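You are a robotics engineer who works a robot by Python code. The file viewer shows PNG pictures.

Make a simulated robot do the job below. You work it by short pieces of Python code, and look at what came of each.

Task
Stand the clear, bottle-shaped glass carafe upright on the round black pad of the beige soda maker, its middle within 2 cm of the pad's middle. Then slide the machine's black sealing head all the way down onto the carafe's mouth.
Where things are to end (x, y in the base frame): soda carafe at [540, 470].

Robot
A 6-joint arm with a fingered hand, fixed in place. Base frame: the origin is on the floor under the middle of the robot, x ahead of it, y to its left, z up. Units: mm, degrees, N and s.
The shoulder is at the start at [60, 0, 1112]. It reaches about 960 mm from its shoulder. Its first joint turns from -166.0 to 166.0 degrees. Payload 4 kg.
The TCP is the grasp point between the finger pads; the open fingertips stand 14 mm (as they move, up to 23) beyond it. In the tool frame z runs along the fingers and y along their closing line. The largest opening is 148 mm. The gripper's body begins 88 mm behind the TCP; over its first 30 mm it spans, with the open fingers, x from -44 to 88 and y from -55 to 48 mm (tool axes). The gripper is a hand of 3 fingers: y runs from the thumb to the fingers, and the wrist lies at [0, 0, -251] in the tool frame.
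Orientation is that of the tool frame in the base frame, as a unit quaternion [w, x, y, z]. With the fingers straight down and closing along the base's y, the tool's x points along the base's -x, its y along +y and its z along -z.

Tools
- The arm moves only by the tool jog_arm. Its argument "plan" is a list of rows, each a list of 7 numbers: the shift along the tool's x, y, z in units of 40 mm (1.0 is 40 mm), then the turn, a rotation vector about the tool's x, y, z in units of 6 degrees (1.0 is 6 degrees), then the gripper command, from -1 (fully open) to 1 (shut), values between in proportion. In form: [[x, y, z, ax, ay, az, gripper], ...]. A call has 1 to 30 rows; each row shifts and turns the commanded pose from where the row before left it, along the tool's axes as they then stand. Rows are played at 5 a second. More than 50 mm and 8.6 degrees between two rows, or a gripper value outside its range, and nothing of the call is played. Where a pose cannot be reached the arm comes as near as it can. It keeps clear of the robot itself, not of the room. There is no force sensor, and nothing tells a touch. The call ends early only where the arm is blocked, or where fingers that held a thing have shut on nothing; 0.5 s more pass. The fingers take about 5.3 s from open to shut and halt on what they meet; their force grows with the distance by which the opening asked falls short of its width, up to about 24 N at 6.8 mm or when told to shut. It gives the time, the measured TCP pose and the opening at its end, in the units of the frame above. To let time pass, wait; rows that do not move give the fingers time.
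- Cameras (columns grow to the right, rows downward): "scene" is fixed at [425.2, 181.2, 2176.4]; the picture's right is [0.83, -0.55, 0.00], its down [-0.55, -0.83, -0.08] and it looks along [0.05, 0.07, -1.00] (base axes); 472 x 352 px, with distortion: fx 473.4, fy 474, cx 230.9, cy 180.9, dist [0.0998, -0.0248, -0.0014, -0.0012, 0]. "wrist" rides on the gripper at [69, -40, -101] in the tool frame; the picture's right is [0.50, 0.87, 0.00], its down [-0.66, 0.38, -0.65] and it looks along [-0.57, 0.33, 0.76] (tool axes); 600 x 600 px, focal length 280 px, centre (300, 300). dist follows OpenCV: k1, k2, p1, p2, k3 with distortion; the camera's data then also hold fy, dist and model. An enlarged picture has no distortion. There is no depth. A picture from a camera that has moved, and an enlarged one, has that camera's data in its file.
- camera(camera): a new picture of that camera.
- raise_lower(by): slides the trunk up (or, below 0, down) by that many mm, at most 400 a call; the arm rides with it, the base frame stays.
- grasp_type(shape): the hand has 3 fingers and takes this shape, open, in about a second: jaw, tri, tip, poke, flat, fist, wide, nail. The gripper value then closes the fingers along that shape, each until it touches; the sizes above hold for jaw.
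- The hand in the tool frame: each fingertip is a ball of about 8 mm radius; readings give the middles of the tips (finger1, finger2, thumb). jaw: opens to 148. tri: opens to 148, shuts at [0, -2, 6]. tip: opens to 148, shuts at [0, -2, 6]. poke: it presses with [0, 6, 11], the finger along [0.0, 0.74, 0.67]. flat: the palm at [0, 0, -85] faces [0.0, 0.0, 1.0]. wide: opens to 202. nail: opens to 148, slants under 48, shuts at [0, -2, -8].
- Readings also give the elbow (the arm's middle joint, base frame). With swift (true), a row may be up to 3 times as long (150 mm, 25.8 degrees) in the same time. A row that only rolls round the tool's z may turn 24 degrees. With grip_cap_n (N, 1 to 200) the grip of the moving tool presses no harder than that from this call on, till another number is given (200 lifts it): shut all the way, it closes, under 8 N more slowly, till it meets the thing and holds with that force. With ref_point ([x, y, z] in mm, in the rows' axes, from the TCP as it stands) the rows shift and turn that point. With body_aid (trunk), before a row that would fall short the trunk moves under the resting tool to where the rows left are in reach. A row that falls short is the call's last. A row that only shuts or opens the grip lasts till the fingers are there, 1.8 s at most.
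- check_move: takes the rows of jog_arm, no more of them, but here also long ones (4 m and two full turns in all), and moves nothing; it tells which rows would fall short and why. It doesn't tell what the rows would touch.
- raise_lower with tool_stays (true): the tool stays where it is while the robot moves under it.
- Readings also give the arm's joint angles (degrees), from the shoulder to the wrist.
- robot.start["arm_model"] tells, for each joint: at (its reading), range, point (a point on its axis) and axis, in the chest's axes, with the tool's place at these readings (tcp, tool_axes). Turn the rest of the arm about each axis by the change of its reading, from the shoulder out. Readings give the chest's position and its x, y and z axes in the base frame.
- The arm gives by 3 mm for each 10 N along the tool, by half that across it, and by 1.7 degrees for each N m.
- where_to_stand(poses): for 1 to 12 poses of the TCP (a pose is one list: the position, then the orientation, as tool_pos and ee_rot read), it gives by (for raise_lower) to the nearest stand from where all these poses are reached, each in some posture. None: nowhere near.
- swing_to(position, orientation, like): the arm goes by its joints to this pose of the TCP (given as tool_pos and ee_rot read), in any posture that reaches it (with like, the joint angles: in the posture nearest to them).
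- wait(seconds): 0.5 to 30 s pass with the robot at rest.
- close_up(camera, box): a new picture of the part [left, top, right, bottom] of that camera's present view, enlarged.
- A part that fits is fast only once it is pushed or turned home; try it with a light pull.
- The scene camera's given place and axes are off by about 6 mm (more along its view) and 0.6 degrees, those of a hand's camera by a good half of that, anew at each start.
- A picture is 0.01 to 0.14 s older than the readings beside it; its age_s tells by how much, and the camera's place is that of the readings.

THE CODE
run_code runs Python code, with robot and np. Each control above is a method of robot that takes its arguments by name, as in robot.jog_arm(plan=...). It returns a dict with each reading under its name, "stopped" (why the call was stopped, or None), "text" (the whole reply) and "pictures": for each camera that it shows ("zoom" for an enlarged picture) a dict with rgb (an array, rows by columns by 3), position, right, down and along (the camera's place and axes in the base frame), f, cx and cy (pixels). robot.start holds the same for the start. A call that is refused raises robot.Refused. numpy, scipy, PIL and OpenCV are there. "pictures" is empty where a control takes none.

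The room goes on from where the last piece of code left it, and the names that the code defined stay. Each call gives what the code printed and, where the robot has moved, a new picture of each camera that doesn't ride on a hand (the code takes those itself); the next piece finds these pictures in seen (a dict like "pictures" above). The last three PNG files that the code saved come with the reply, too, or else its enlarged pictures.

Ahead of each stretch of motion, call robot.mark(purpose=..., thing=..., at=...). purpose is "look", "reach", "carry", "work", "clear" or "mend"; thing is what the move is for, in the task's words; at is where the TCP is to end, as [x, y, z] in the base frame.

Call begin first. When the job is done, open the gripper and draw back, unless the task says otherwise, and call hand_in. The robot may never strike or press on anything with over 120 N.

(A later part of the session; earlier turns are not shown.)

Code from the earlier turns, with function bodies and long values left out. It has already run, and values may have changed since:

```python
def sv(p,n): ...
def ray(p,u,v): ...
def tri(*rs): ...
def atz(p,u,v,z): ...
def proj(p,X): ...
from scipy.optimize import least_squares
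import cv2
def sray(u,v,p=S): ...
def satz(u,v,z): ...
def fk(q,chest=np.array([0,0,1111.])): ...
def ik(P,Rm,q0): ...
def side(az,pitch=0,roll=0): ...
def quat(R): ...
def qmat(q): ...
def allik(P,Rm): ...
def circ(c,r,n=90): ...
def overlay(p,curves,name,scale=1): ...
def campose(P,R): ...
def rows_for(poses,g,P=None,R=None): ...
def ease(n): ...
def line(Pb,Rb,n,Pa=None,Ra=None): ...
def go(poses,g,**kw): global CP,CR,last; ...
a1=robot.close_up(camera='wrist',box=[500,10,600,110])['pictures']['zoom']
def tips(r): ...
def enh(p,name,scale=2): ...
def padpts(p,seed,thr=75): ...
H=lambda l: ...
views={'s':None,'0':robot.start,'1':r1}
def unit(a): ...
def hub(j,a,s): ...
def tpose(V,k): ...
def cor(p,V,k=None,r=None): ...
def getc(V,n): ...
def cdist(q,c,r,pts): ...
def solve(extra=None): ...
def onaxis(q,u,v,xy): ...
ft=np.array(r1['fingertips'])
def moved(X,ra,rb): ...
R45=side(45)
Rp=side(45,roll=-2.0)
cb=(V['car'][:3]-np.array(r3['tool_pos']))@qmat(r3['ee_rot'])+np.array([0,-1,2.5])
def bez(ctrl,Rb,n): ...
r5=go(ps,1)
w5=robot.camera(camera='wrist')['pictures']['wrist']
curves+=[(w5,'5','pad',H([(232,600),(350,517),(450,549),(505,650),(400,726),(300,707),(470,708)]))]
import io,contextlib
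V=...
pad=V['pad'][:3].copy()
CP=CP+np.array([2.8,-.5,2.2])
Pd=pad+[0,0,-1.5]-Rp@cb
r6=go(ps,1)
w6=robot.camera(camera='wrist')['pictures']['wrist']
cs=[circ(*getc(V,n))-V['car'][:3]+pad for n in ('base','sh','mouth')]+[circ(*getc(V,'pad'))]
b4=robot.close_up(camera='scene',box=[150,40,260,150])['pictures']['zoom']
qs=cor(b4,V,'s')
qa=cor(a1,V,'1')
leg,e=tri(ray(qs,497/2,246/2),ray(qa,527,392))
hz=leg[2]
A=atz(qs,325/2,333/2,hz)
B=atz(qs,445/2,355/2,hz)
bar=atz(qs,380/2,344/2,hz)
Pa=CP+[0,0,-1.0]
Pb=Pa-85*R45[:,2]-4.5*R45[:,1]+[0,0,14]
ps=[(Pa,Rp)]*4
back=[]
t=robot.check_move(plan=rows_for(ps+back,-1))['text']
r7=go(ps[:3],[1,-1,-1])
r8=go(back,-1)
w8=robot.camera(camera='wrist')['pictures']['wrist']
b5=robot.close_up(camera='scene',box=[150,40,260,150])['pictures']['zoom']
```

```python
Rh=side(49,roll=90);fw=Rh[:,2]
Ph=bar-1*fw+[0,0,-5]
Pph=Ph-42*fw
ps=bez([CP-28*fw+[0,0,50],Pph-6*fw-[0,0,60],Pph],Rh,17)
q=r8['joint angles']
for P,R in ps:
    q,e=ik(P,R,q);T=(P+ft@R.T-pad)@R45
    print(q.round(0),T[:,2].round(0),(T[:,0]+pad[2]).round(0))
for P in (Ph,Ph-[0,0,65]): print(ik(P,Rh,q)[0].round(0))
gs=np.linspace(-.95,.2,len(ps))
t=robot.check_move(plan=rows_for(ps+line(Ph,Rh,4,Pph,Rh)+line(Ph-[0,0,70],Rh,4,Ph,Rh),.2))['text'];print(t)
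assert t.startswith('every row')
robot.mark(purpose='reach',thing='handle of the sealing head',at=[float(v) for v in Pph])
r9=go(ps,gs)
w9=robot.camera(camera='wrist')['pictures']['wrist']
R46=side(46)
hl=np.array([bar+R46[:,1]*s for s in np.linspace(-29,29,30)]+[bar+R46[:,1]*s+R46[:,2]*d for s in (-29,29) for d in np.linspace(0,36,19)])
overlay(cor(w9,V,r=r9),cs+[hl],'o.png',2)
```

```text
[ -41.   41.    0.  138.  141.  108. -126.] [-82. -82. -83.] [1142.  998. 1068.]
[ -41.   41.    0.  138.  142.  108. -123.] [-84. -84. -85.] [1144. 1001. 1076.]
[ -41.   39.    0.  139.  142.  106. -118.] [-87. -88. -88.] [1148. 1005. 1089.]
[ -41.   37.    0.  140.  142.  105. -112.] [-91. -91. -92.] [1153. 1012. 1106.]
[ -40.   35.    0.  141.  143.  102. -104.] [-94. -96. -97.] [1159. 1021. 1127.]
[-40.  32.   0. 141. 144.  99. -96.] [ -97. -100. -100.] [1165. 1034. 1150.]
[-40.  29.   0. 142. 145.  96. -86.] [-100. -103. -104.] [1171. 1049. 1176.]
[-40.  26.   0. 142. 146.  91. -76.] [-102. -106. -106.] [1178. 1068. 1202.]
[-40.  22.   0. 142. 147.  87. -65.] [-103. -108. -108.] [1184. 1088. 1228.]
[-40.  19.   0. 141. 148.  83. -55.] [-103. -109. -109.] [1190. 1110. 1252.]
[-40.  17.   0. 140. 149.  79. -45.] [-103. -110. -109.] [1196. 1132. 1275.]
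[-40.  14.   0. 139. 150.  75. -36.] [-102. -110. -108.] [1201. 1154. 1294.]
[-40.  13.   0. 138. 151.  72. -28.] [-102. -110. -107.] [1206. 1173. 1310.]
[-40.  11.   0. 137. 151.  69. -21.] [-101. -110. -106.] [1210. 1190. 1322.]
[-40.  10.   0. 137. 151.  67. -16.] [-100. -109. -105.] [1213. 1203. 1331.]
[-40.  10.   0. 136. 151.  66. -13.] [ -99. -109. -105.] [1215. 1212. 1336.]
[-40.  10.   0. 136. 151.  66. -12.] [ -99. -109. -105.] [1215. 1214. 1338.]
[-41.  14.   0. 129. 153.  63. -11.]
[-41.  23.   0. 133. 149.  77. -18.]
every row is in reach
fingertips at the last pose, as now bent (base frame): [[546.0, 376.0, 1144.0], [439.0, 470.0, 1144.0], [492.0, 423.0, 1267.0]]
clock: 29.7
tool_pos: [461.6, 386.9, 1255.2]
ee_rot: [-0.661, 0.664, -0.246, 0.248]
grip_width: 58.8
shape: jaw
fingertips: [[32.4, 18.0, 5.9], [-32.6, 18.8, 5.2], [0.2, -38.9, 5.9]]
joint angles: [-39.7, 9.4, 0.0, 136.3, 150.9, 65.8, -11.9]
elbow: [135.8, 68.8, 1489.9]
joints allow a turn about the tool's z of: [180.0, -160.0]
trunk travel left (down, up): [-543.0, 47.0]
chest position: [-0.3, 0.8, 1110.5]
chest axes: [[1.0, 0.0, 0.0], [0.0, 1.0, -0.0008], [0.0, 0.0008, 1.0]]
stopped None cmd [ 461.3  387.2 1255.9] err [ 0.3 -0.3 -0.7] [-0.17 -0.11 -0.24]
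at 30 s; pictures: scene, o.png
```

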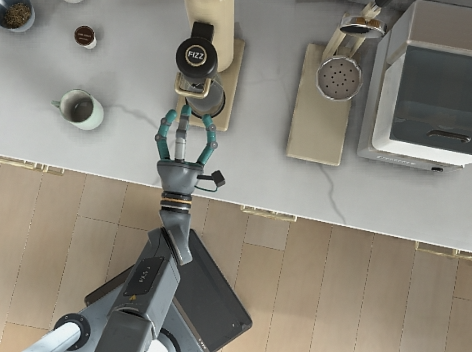

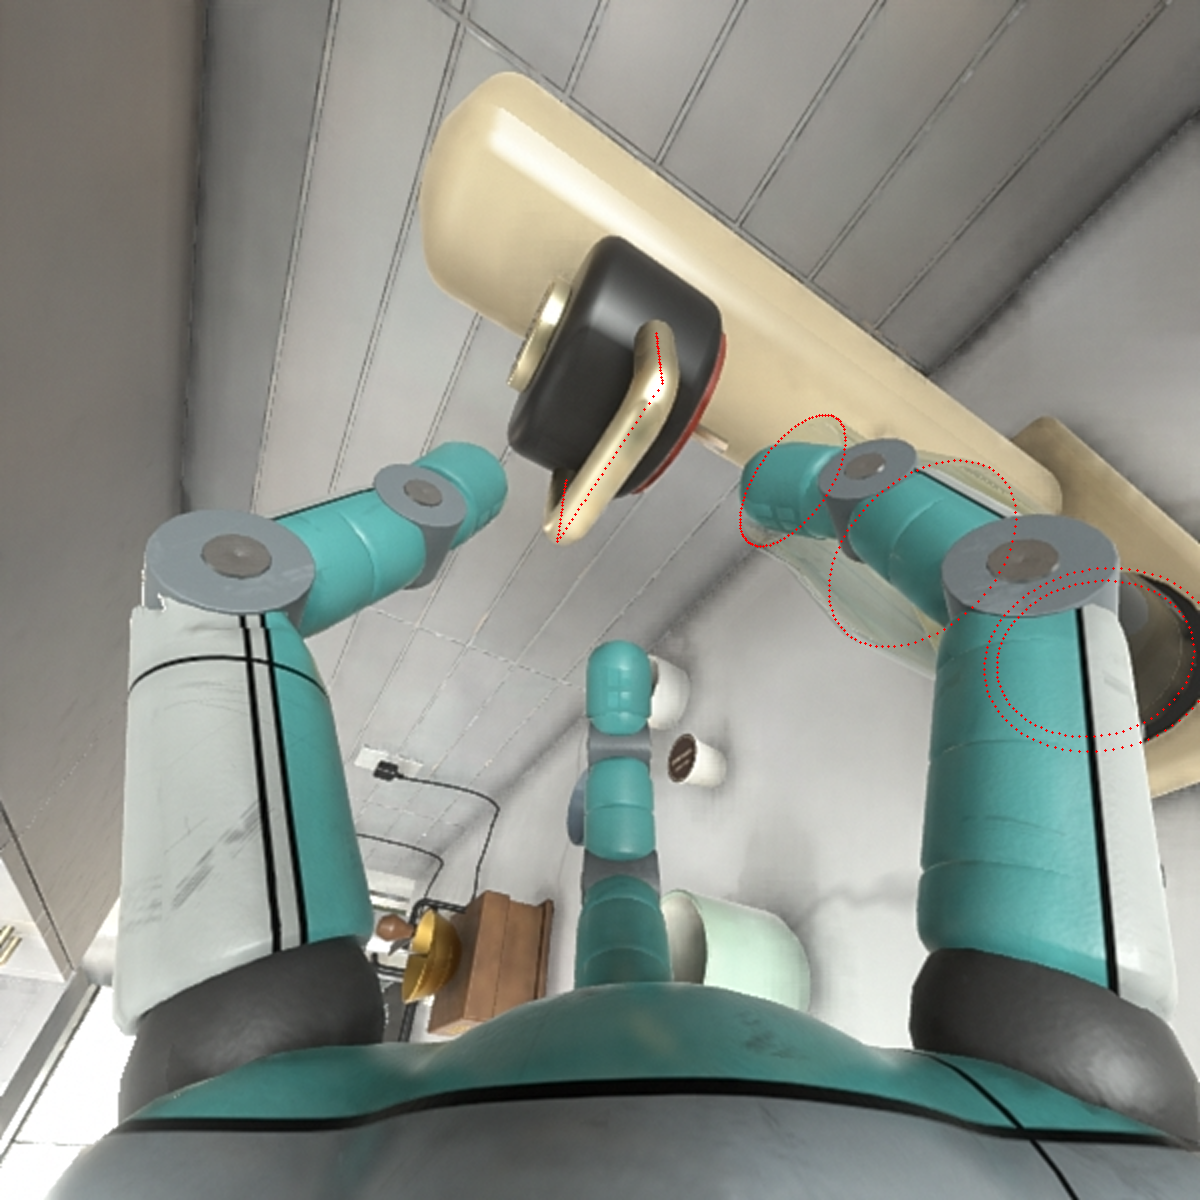

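```python
c1=robot.close_up(camera='wrist',box=[240,110,430,300])['pictures']['zoom']
overlay(cor(c1,V,r=r9),[circ([*pad[:2],1232],36),circ([*pad[:2],1206],2),cs[2]],'o2.png',2)
Ph=bar-3.5*fw+[0,0,-4.5]
robot.mark(purpose='reach',thing='handle of the sealing head',at=[float(v) for v in Ph])
r10=go(line(Ph,Rh,5)+[(Ph,Rh)]*3,[.2]*6+[1,1],grip_cap_n=15)
w10=robot.camera(camera='wrist')['pictures']['wrist']
overlay(cor(w10,V,r=r10),cs+[hl],'o.png',2)
b6=robot.close_up(camera='scene',box=[150,25,250,125])['pictures']['zoom'];overlay(b6,[],'o3.png',2)
```

```text
clock: 34.7
tool_pos: [485.4, 418.4, 1253.9]
ee_rot: [-0.661, 0.663, -0.247, 0.249]
grip_width: 11.9
shape: jaw
fingertips: [[4.7, 5.3, 6.0], [-7.4, 6.2, 3.8], [0.5, -15.9, 5.2]]
joint angles: [-41.1, 13.6, 0.0, 129.7, 153.3, 62.7, -11.3]
elbow: [157.9, 82.9, 1484.2]
joints allow a turn about the tool's z of: [180.0, -160.0]
trunk travel left (down, up): [-543.0, 47.0]
chest position: [-0.1, 1.2, 1110.8]
chest axes: [[1.0, 0.0, -0.0006], [0.0, 1.0, -0.0013], [0.0006, 0.0013, 1.0]]
stopped None cmd [ 487.2  417.1 1256.4] err [-1.8  1.3 -2.5] [-0.1   0.07 -0.21]
at 35 s; pictures: scene, o2.png, o.png, o3.png
```

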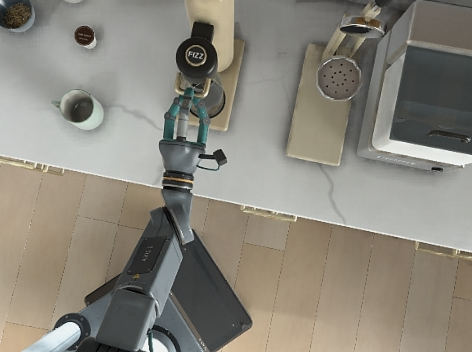

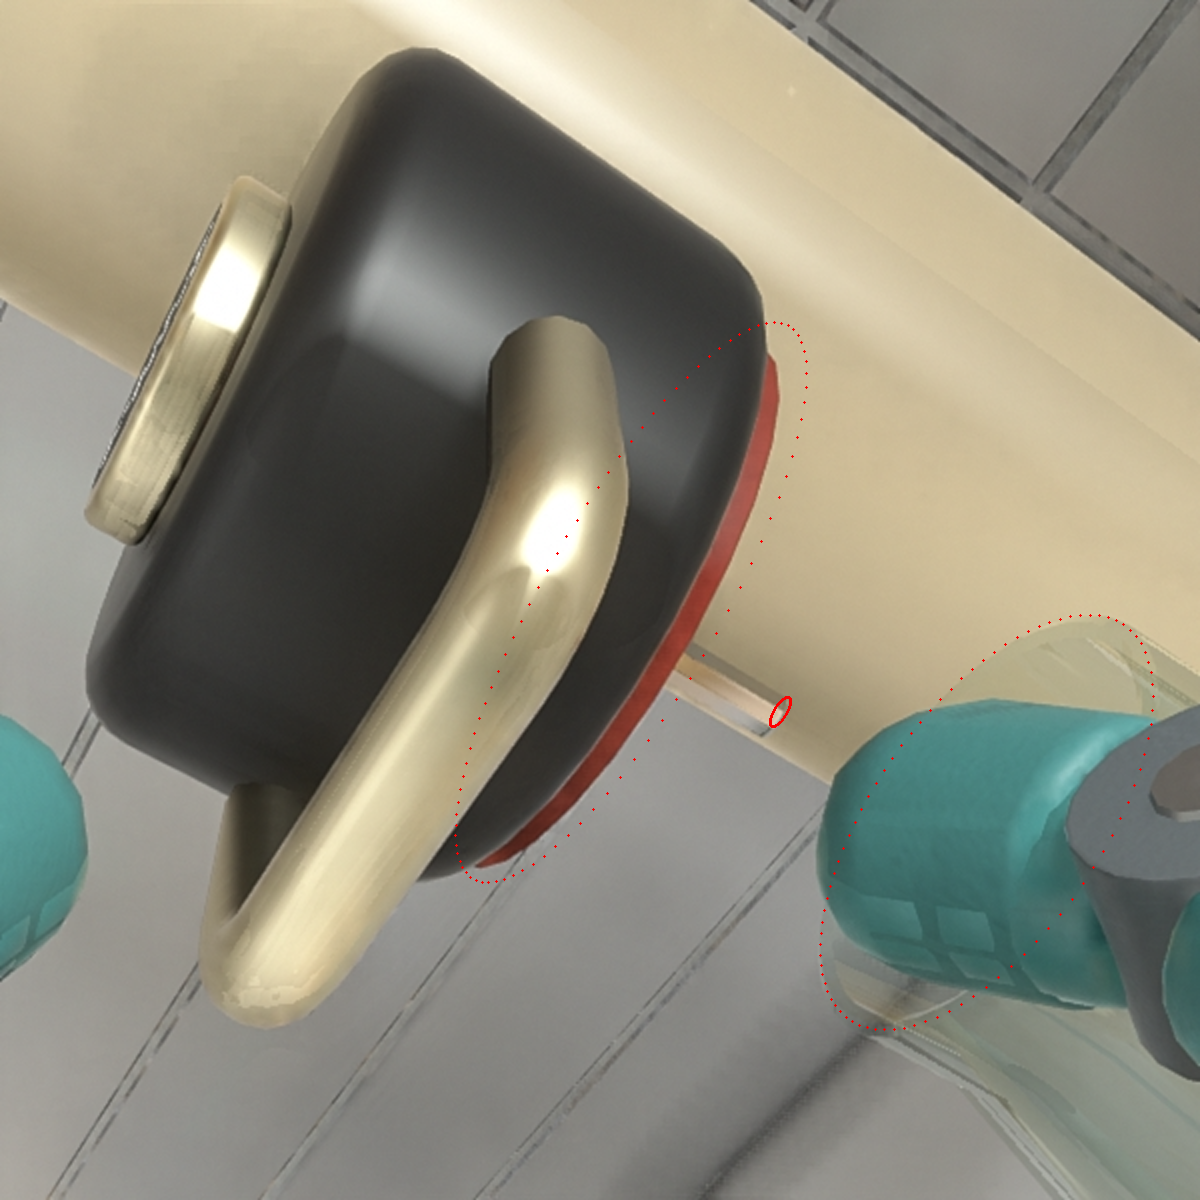

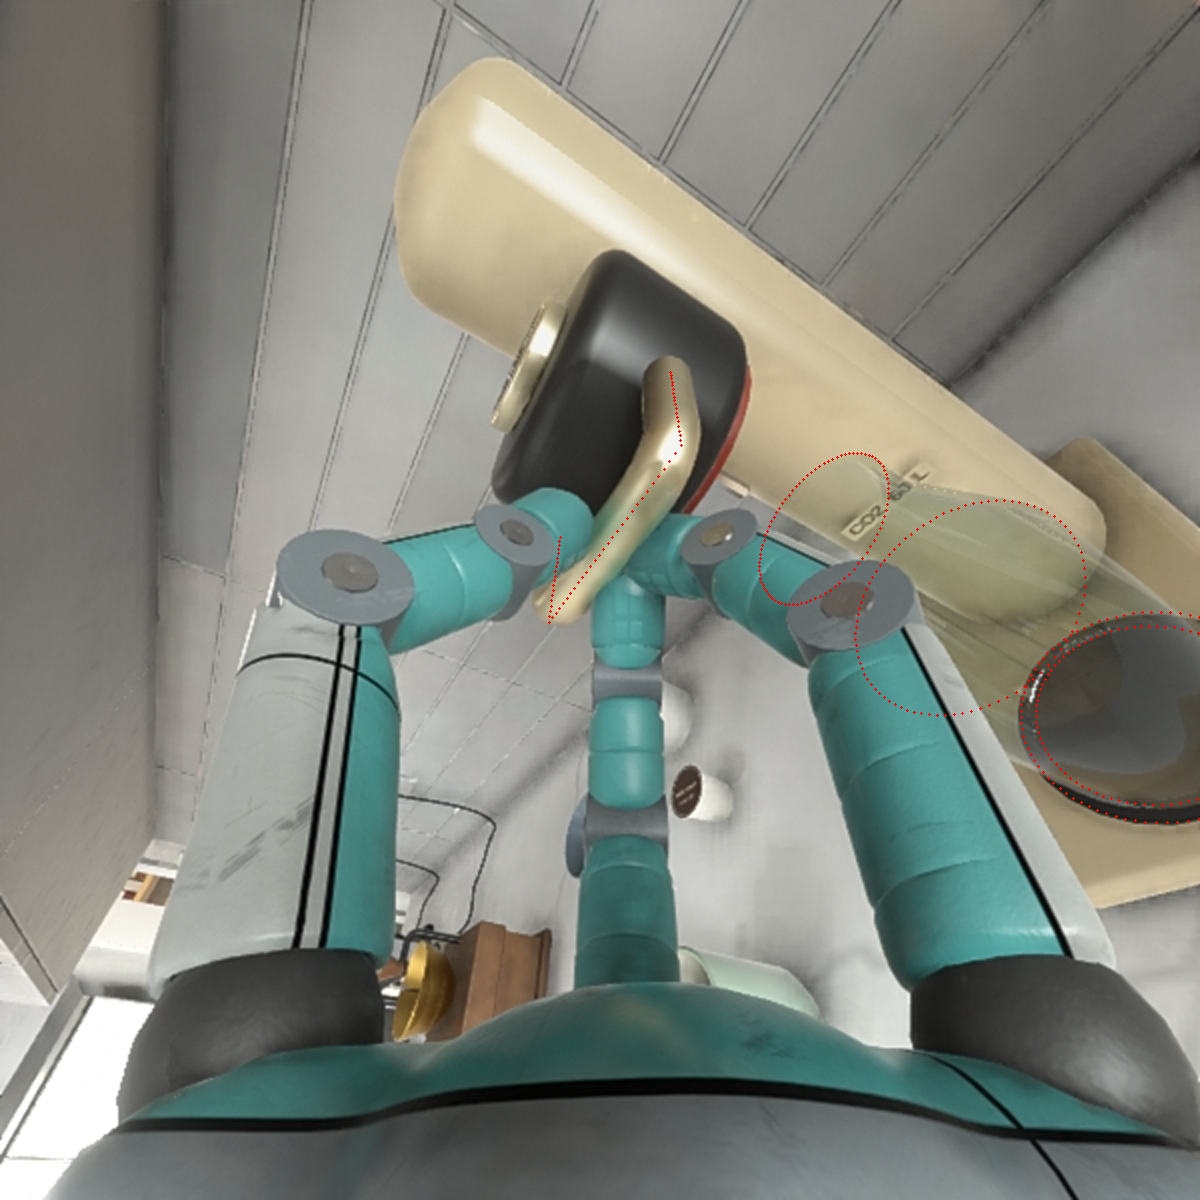

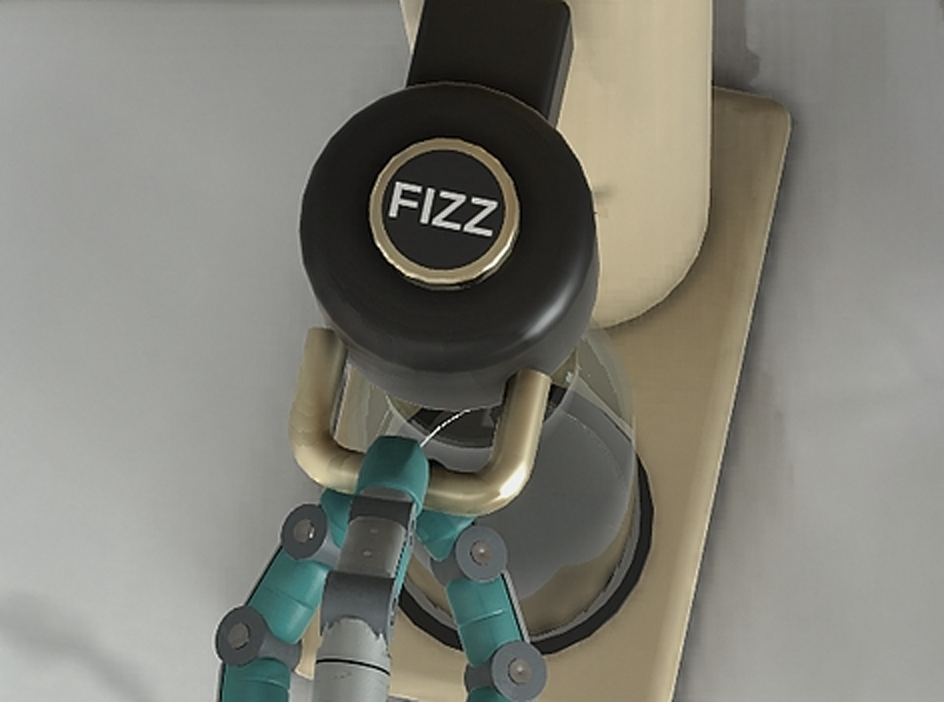

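```python
Pe=CP+[0,0,-63]
robot.mark(purpose='work',thing='sealing head',at=[float(v) for v in Pe])
r11=go(line(Pe,Rh,12),1)
w11=robot.camera(camera='wrist')['pictures']['wrist']
overlay(cor(w11,V,r=r11),cs+[hl-[0,0,60]],'o.png',2)
c2=robot.close_up(camera='wrist',box=[290,140,440,290])['pictures']['zoom']
overlay(cor(c2,V,r=r11),[cs[2]],'o2.png',2)
b7=robot.close_up(camera='scene',box=[150,25,250,125])['pictures']['zoom'];overlay(b7,[],'o3.png',2)
```

```text
clock: 37.3
tool_pos: [485.3, 417.6, 1194.3]
ee_rot: [-0.662, 0.663, -0.245, 0.249]
grip_width: 12.3
shape: jaw
fingertips: [[3.9, 4.2, 4.7], [-5.1, 5.0, 3.9], [-0.2, -17.1, 6.4]]
joint angles: [-40.9, 21.6, 0.0, 133.4, 149.2, 77.0, -18.1]
elbow: [197.0, 118.3, 1461.8]
joints allow a turn about the tool's z of: [190.0, -150.0]
trunk travel left (down, up): [-543.0, 47.0]
chest position: [-1.2, 1.1, 1112.1]
chest axes: [[1.0, 0.0, 0.0002], [0.0, 1.0, -0.0011], [-0.0002, 0.0011, 1.0]]
stopped None cmd [ 487.2  417.1 1193.4] err [-1.9  0.5  0.9] [ 0.04 -0.11 -0.33]
at 37 s; pictures: scene, o.png, o2.png, o3.png
```

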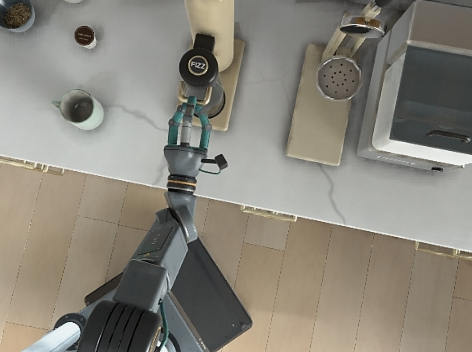

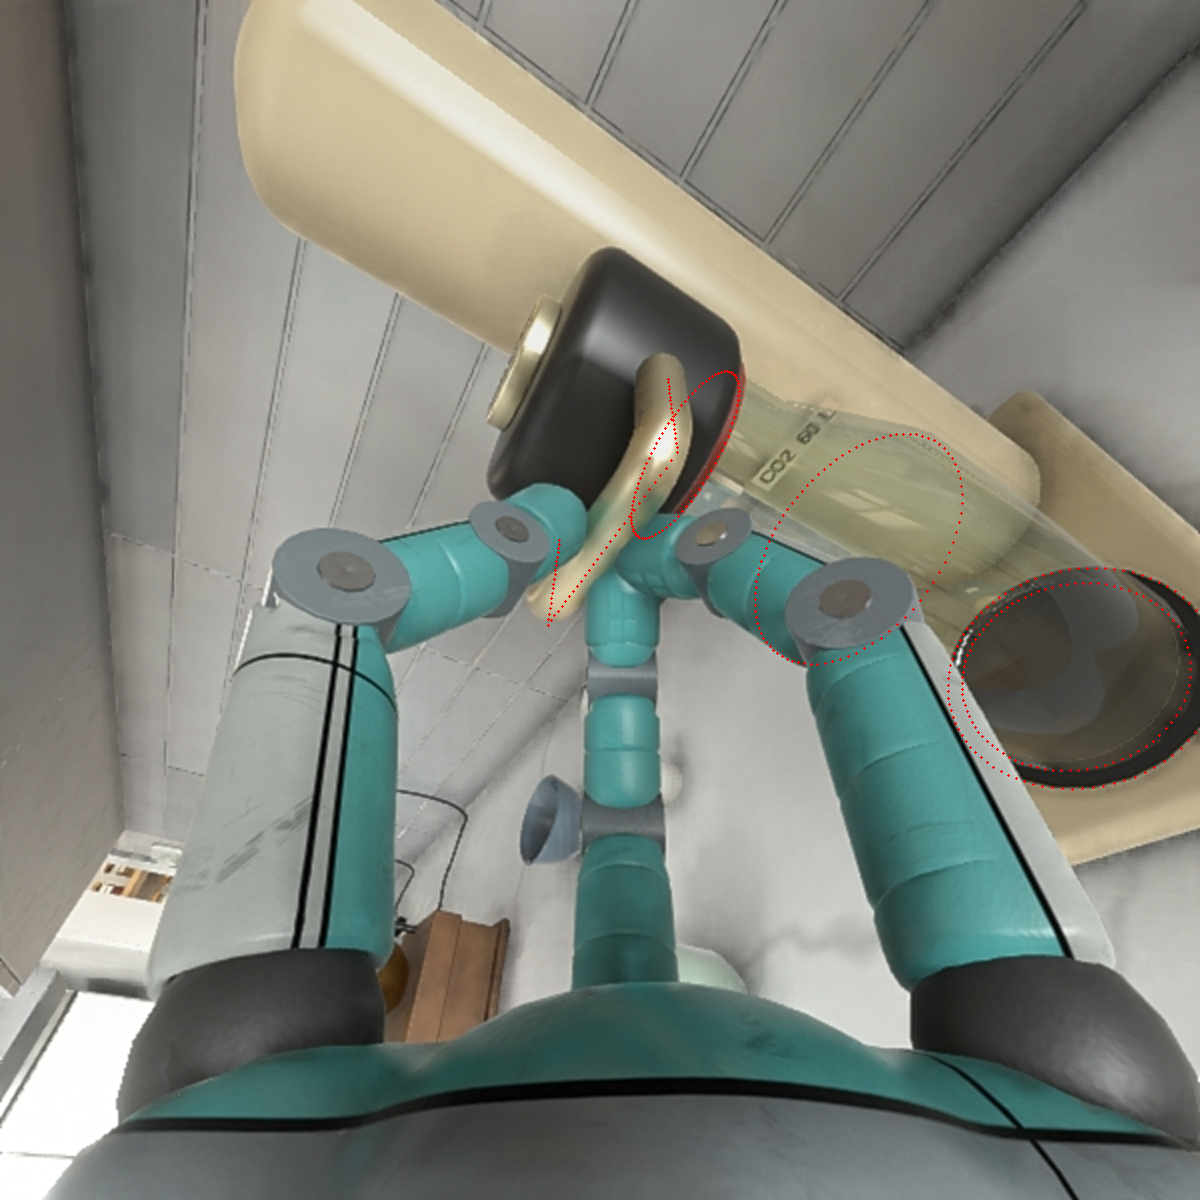

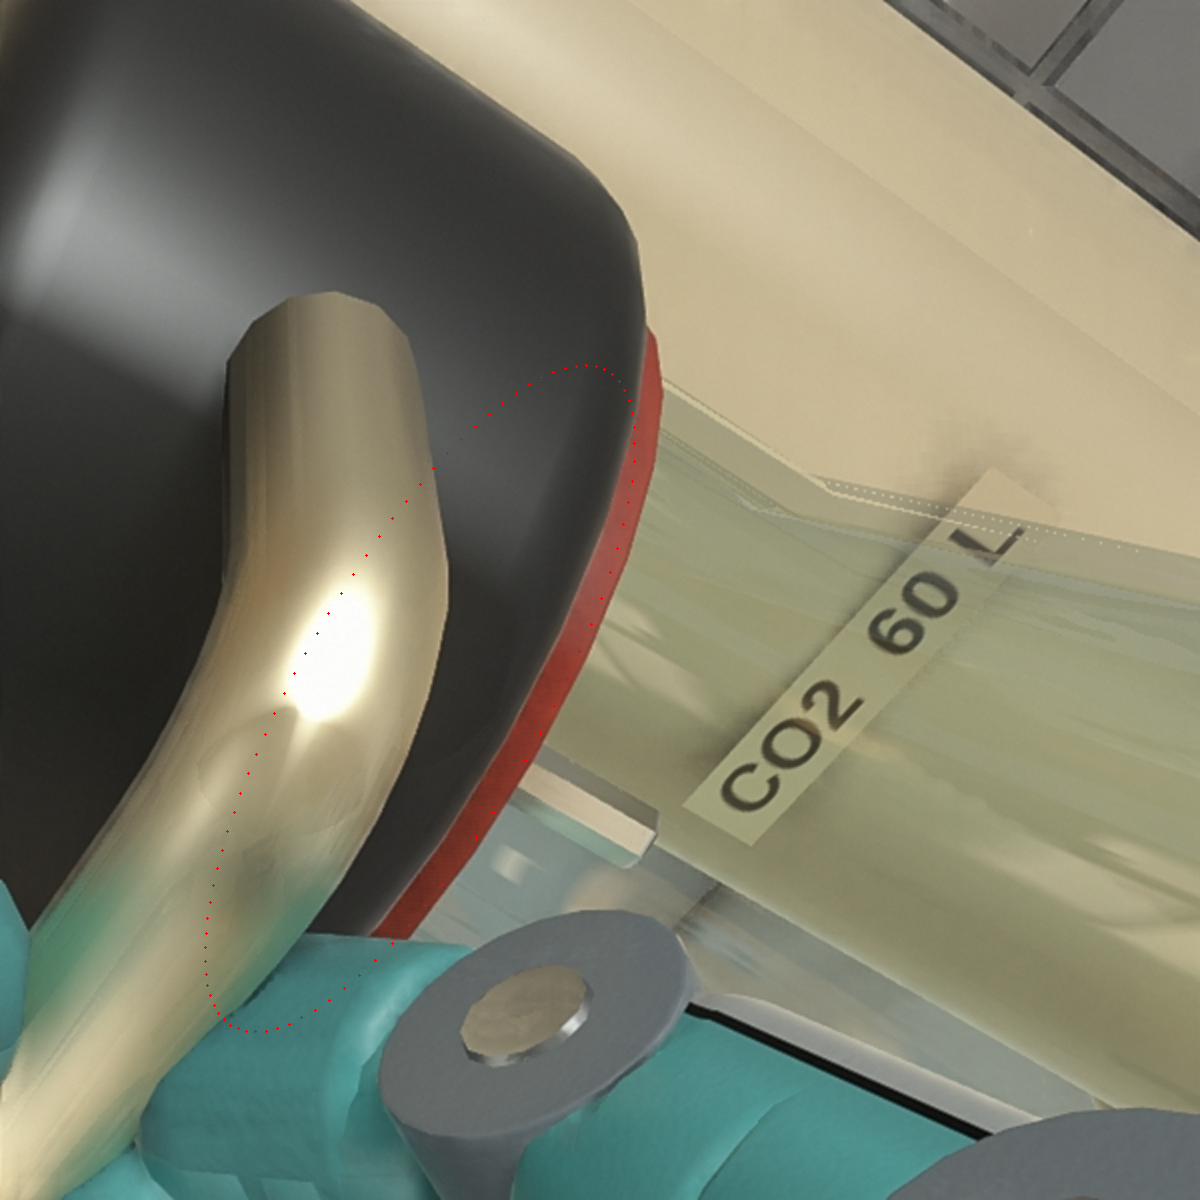

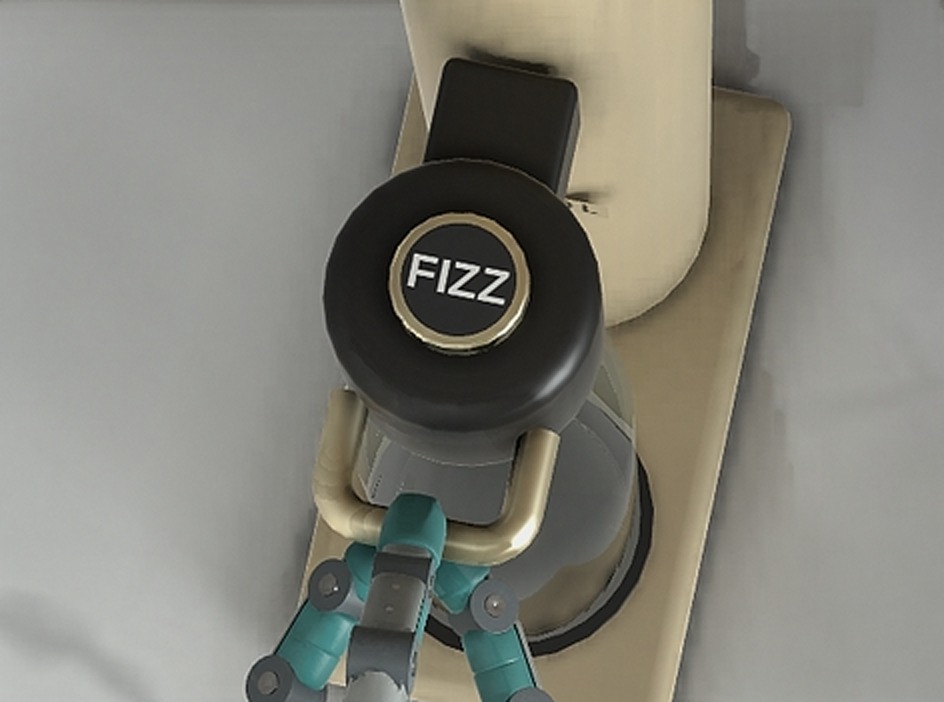

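```python
bx=[172,40,228,90]
d0=robot.close_up(camera='scene',box=bx)['pictures']['zoom']
Pe2=CP+[0,0,-4]
robot.mark(purpose='work',thing='sealing head',at=[float(v) for v in Pe2])
r12=go(line(Pe2,Rh,3),1)
d1=robot.close_up(camera='scene',box=bx)['pictures']['zoom']
def shift(a,b):
    u,v=proj(cor(a,V,'s'),np.array([*pad[:2],1230]))[0].astype(int)
    A=cv2.cvtColor(np.asarray(a['rgb']).astype('uint8'),cv2.COLOR_RGB2GRAY).astype('float32')[v-75:v+75,u-75:u+75]
    B=cv2.cvtColor(np.asarray(b['rgb']).astype('uint8'),cv2.COLOR_RGB2GRAY).astype('float32')[v-75:v+75,u-75:u+75]
    M=np.eye(2,3,dtype='float32');_,M=cv2.findTransformECC(A,B,M,cv2.MOTION_TRANSLATION)
    k=np.diff(proj(cor(a,V,'s'),np.array([[*pad[:2],1230],[*pad[:2],1231]])),axis=0)[0]
    return M[:,2],float(M[:,2]@k/(k@k))
print('head dz',shift(d0,d1))
c3=robot.close_up(camera='wrist',box=[250,140,440,330])['pictures']['zoom']
overlay(cor(c3,V,r=r12),[cs[2]],'o2.png',2)
```

```text
clock: 38.1
tool_pos: [485.0, 416.0, 1192.7]
ee_rot: [0.663, -0.661, 0.246, -0.25]
grip_width: 12.3
shape: jaw
fingertips: [[3.3, 2.8, 4.7], [-6.5, 2.4, 3.4], [-0.4, -18.9, 6.0]]
joint angles: [-40.9, 22.0, 0.0, 133.5, 149.0, 78.0, -18.6]
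elbow: [198.3, 116.2, 1460.2]
joints allow a turn about the tool's z of: [190.0, -150.0]
trunk travel left (down, up): [-543.0, 47.0]
chest position: [-1.5, 0.9, 1112.3]
chest axes: [[1.0, 0.0, 0.0005], [0.0, 1.0, -0.0009], [-0.0005, 0.0009, 1.0]]
stopped None cmd [ 487.2  417.1 1189.4] err [-2.2 -1.1  3.3] [ 0.27  0.07 -0.25]
head dz (array([0.01398682, 0.01052909], dtype=float32), -0.011401083626681099)
at 38 s; pictures: scene, o2.png
```

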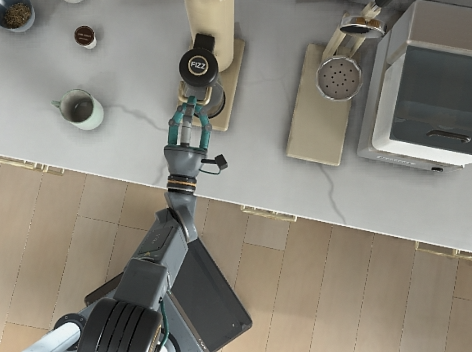

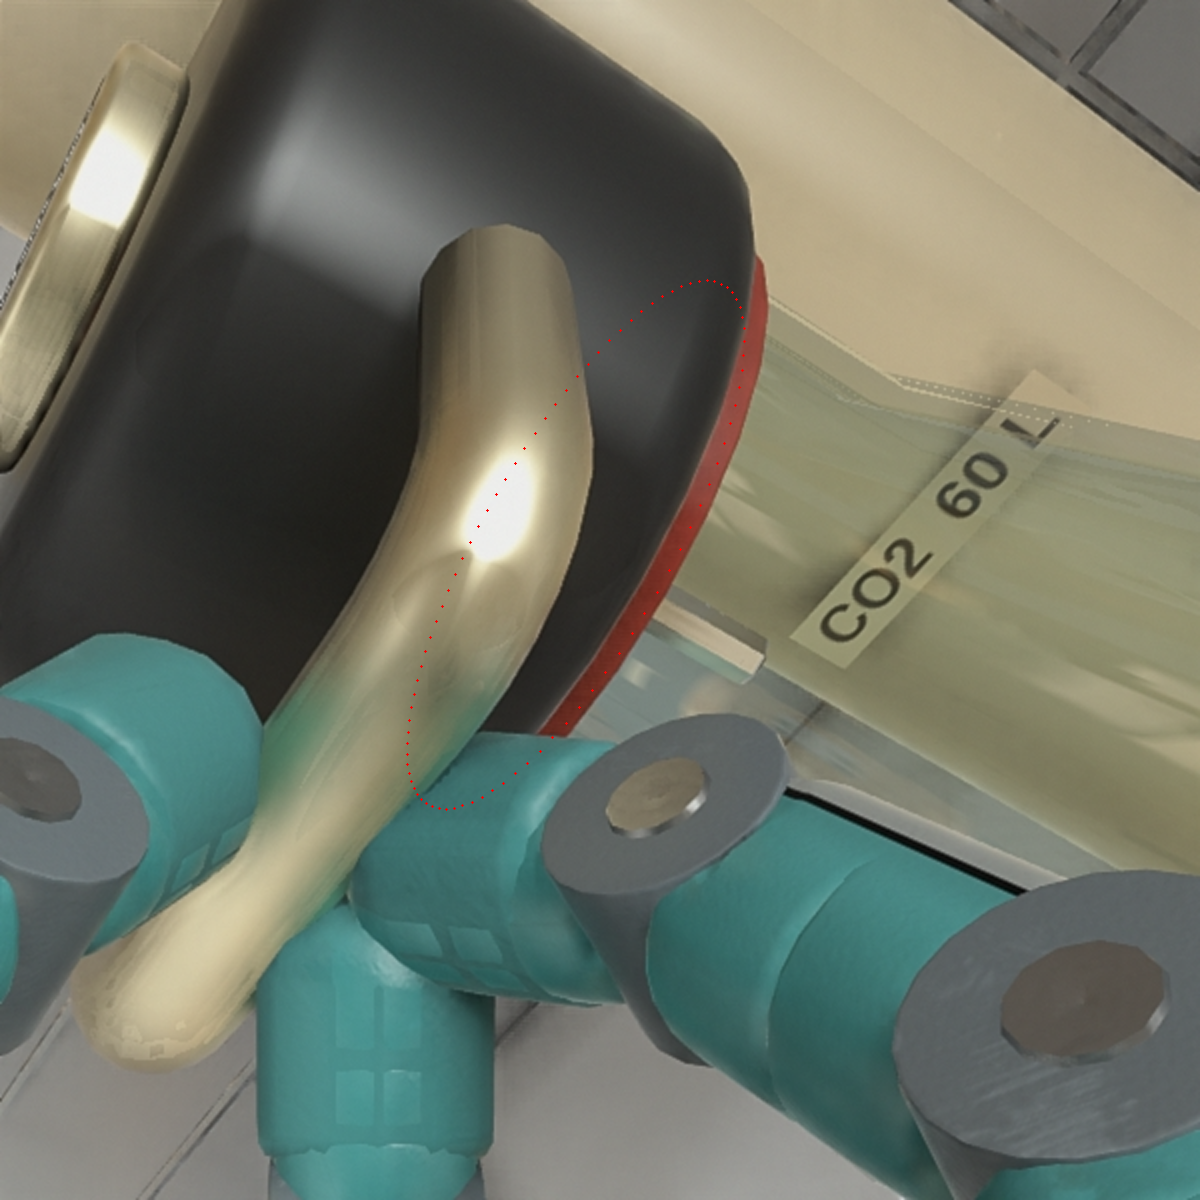

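```python
q1_=cor(c1,V,r=r9);q3_=cor(c3,V,r=r12);q2_=cor(c2,V,r=r11)
p1_=H([(778,385),(772,460),(745,540),(700,636),(640,730),(570,810),(500,862)])
p3_=H([(768,300),(760,365),(735,455),(700,530),(660,600),(615,670),(570,732)])
p2_=H([(662,385),(655,465),(625,565),(585,665),(525,775),(470,855),(410,935)])
pa_=np.array([(470,149),(437,200),(398,295),(366,395),(346,490),(346,536)],float)
def f(x):
    return np.r_[cdist(q1_,np.array([x[0],x[1],x[2]]),x[4],p1_),cdist(qa,np.array([x[0],x[1],x[2]]),x[4],pa_)*.5,cdist(q3_,np.array([x[0],x[1],x[3]]),x[4],p3_),cdist(q2_,np.array([x[0],x[1],x[3]]),x[4],p2_),(x[:2]-pad[:2])*2]
r=least_squares(f,[*pad[:2],1234,1176,34]);print(r.x.round(1),np.abs(r.fun).max(),'mouth z',pad[2]+V['car'][7])
print('travel (scene)',onaxis(cor(b6,V,'s'),444/2,211/2,pad[:2]),onaxis(cor(b7,V,'s'),459/2,280/2,pad[:2]))
```

```text
[ 536.4  467.8 1233.1 1175.4   33.8] 3.9223255008454845 mouth z 1174.324024436321
travel (scene) [ 536.   468.1 1289.9] [ 536.1  468.1 1232.6]
at 38 s; pictures: none, as the robot has not moved
```

```python
Pz=CP-70*fw+[0,0,30]
ps=[(CP.copy(),Rh)]+bez([CP-40*fw+[0,0,6],Pz],Rh,9)
gs=np.r_[.1,np.linspace(-.1,-1,8),-1]
t=robot.check_move(plan=rows_for(ps,gs))['text'];print(t)
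assert t.startswith('every row')
robot.mark(purpose='clear',thing='sealing head',at=[float(v) for v in Pz])
r13=go(ps,gs)
d2=robot.close_up(camera='scene',box=bx)['pictures']['zoom'];print('head dz',shift(d1,d2))
w13=robot.camera(camera='wrist')['pictures']['wrist']
overlay(cor(w13,V,r=r13),cs,'o.png',2)
b8=robot.close_up(camera='scene',box=[150,30,260,140])['pictures']['zoom'];overlay(b8,[],'o3.png',2)
```

```text
every row is in reach
fingertips at the last pose, as now bent (base frame): [[446.0, 364.0, 1216.0], [439.0, 371.0, 1216.0], [444.0, 368.0, 1238.0]]
clock: 41.9
tool_pos: [441.2, 361.2, 1219.9]
ee_rot: [-0.661, 0.664, -0.247, 0.249]
grip_width: 147.4
shape: jaw
fingertips: [[72.1, 41.2, 6.1], [-71.1, 41.2, 6.0], [0.1, -82.5, 6.0]]
joint angles: [-38.5, 11.3, 0.0, 144.4, 146.4, 78.1, -17.6]
elbow: [147.7, 73.7, 1489.7]
joints allow a turn about the tool's z of: [190.0, -150.0]
trunk travel left (down, up): [-543.0, 47.0]
chest position: [-1.0, 0.8, 1112.2]
chest axes: [[1.0, 0.0, 0.0], [0.0, 1.0, -0.0008], [0.0, 0.0008, 1.0]]
stopped None cmd [ 441.3  364.2 1219.4] err [-0.1 -3.   0.5] [-0.17  0.05 -0.24]
head dz (array([-0.01426081, -0.04013466], dtype=float32), 0.03653496449031507)
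at 42 s; pictures: scene, o.png, o3.png
```

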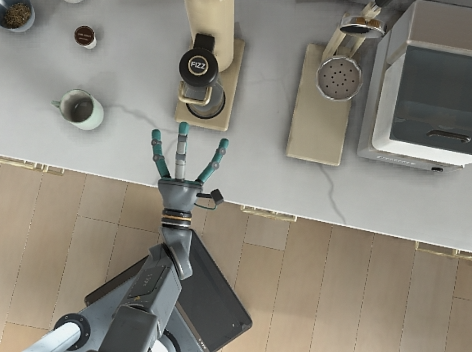

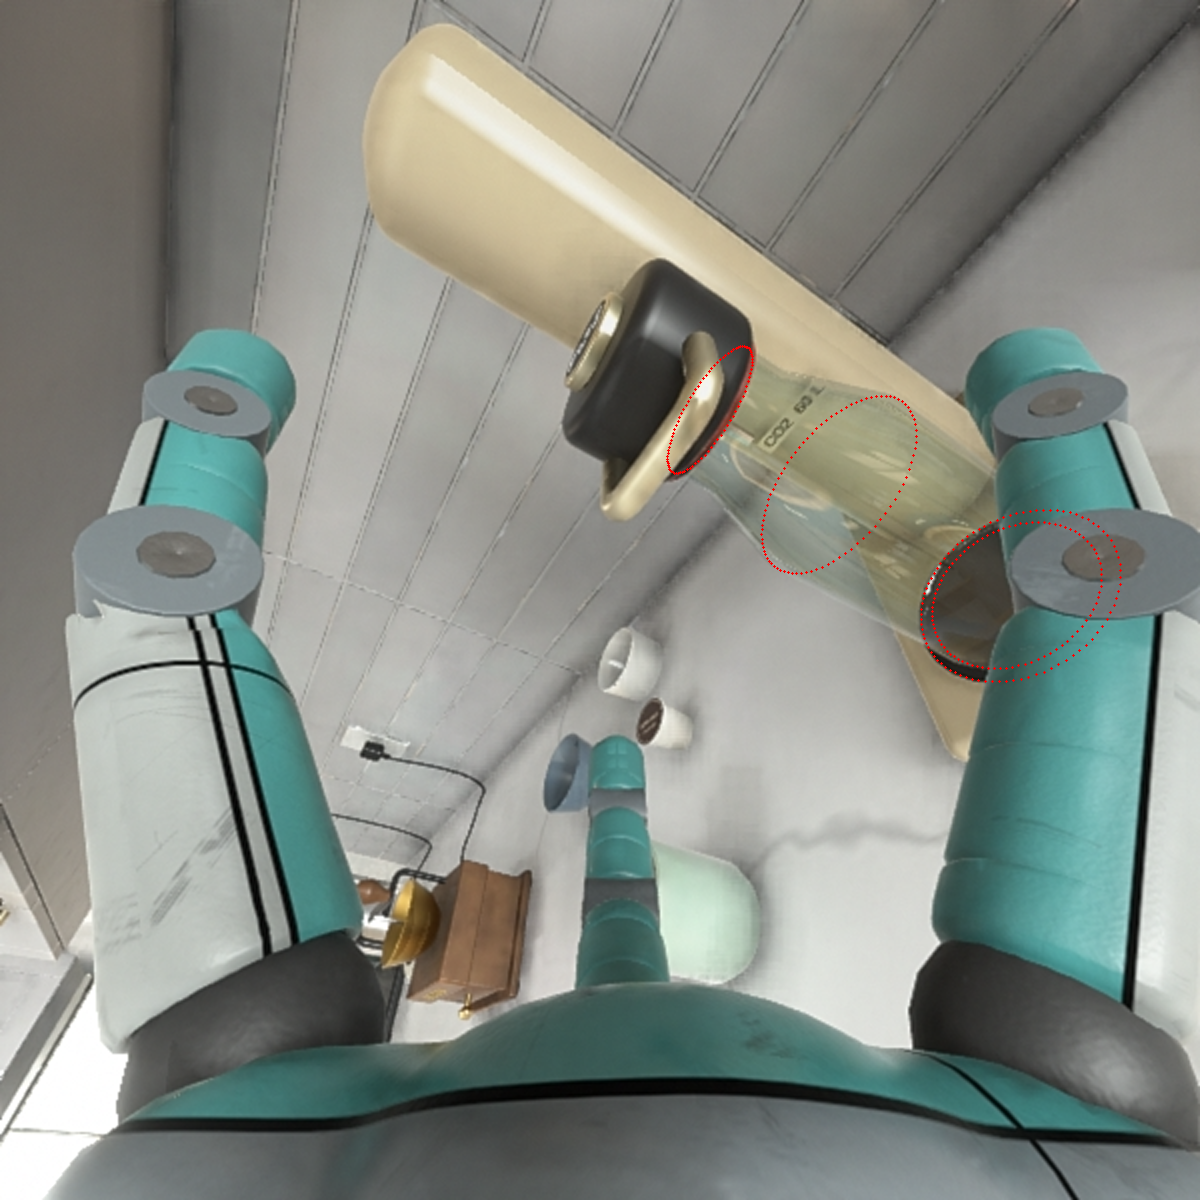

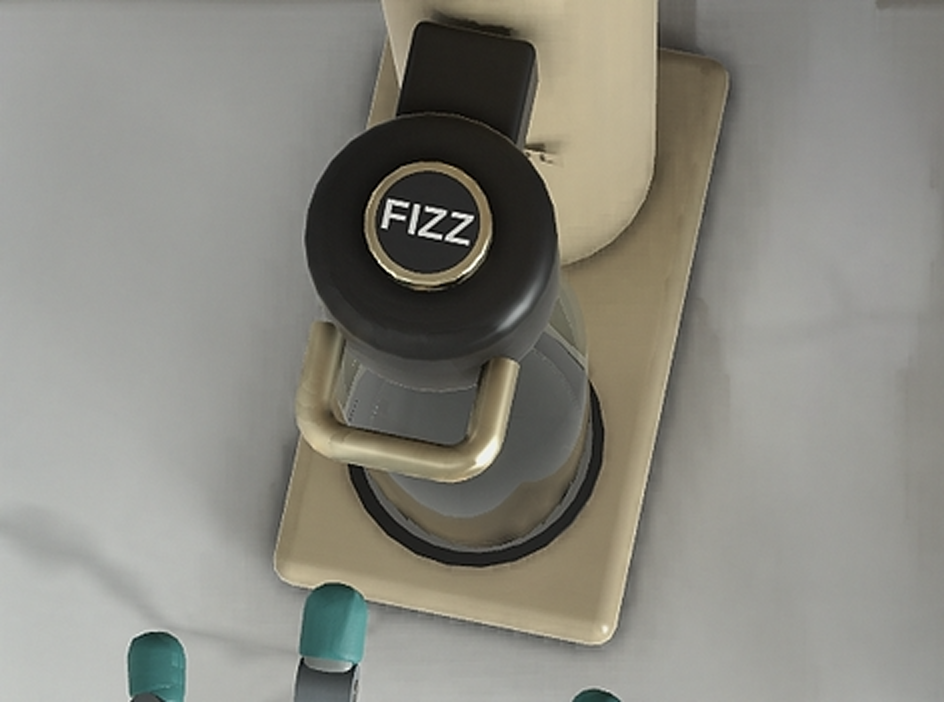

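Request:
hand_in()

```text
Handed in.
```

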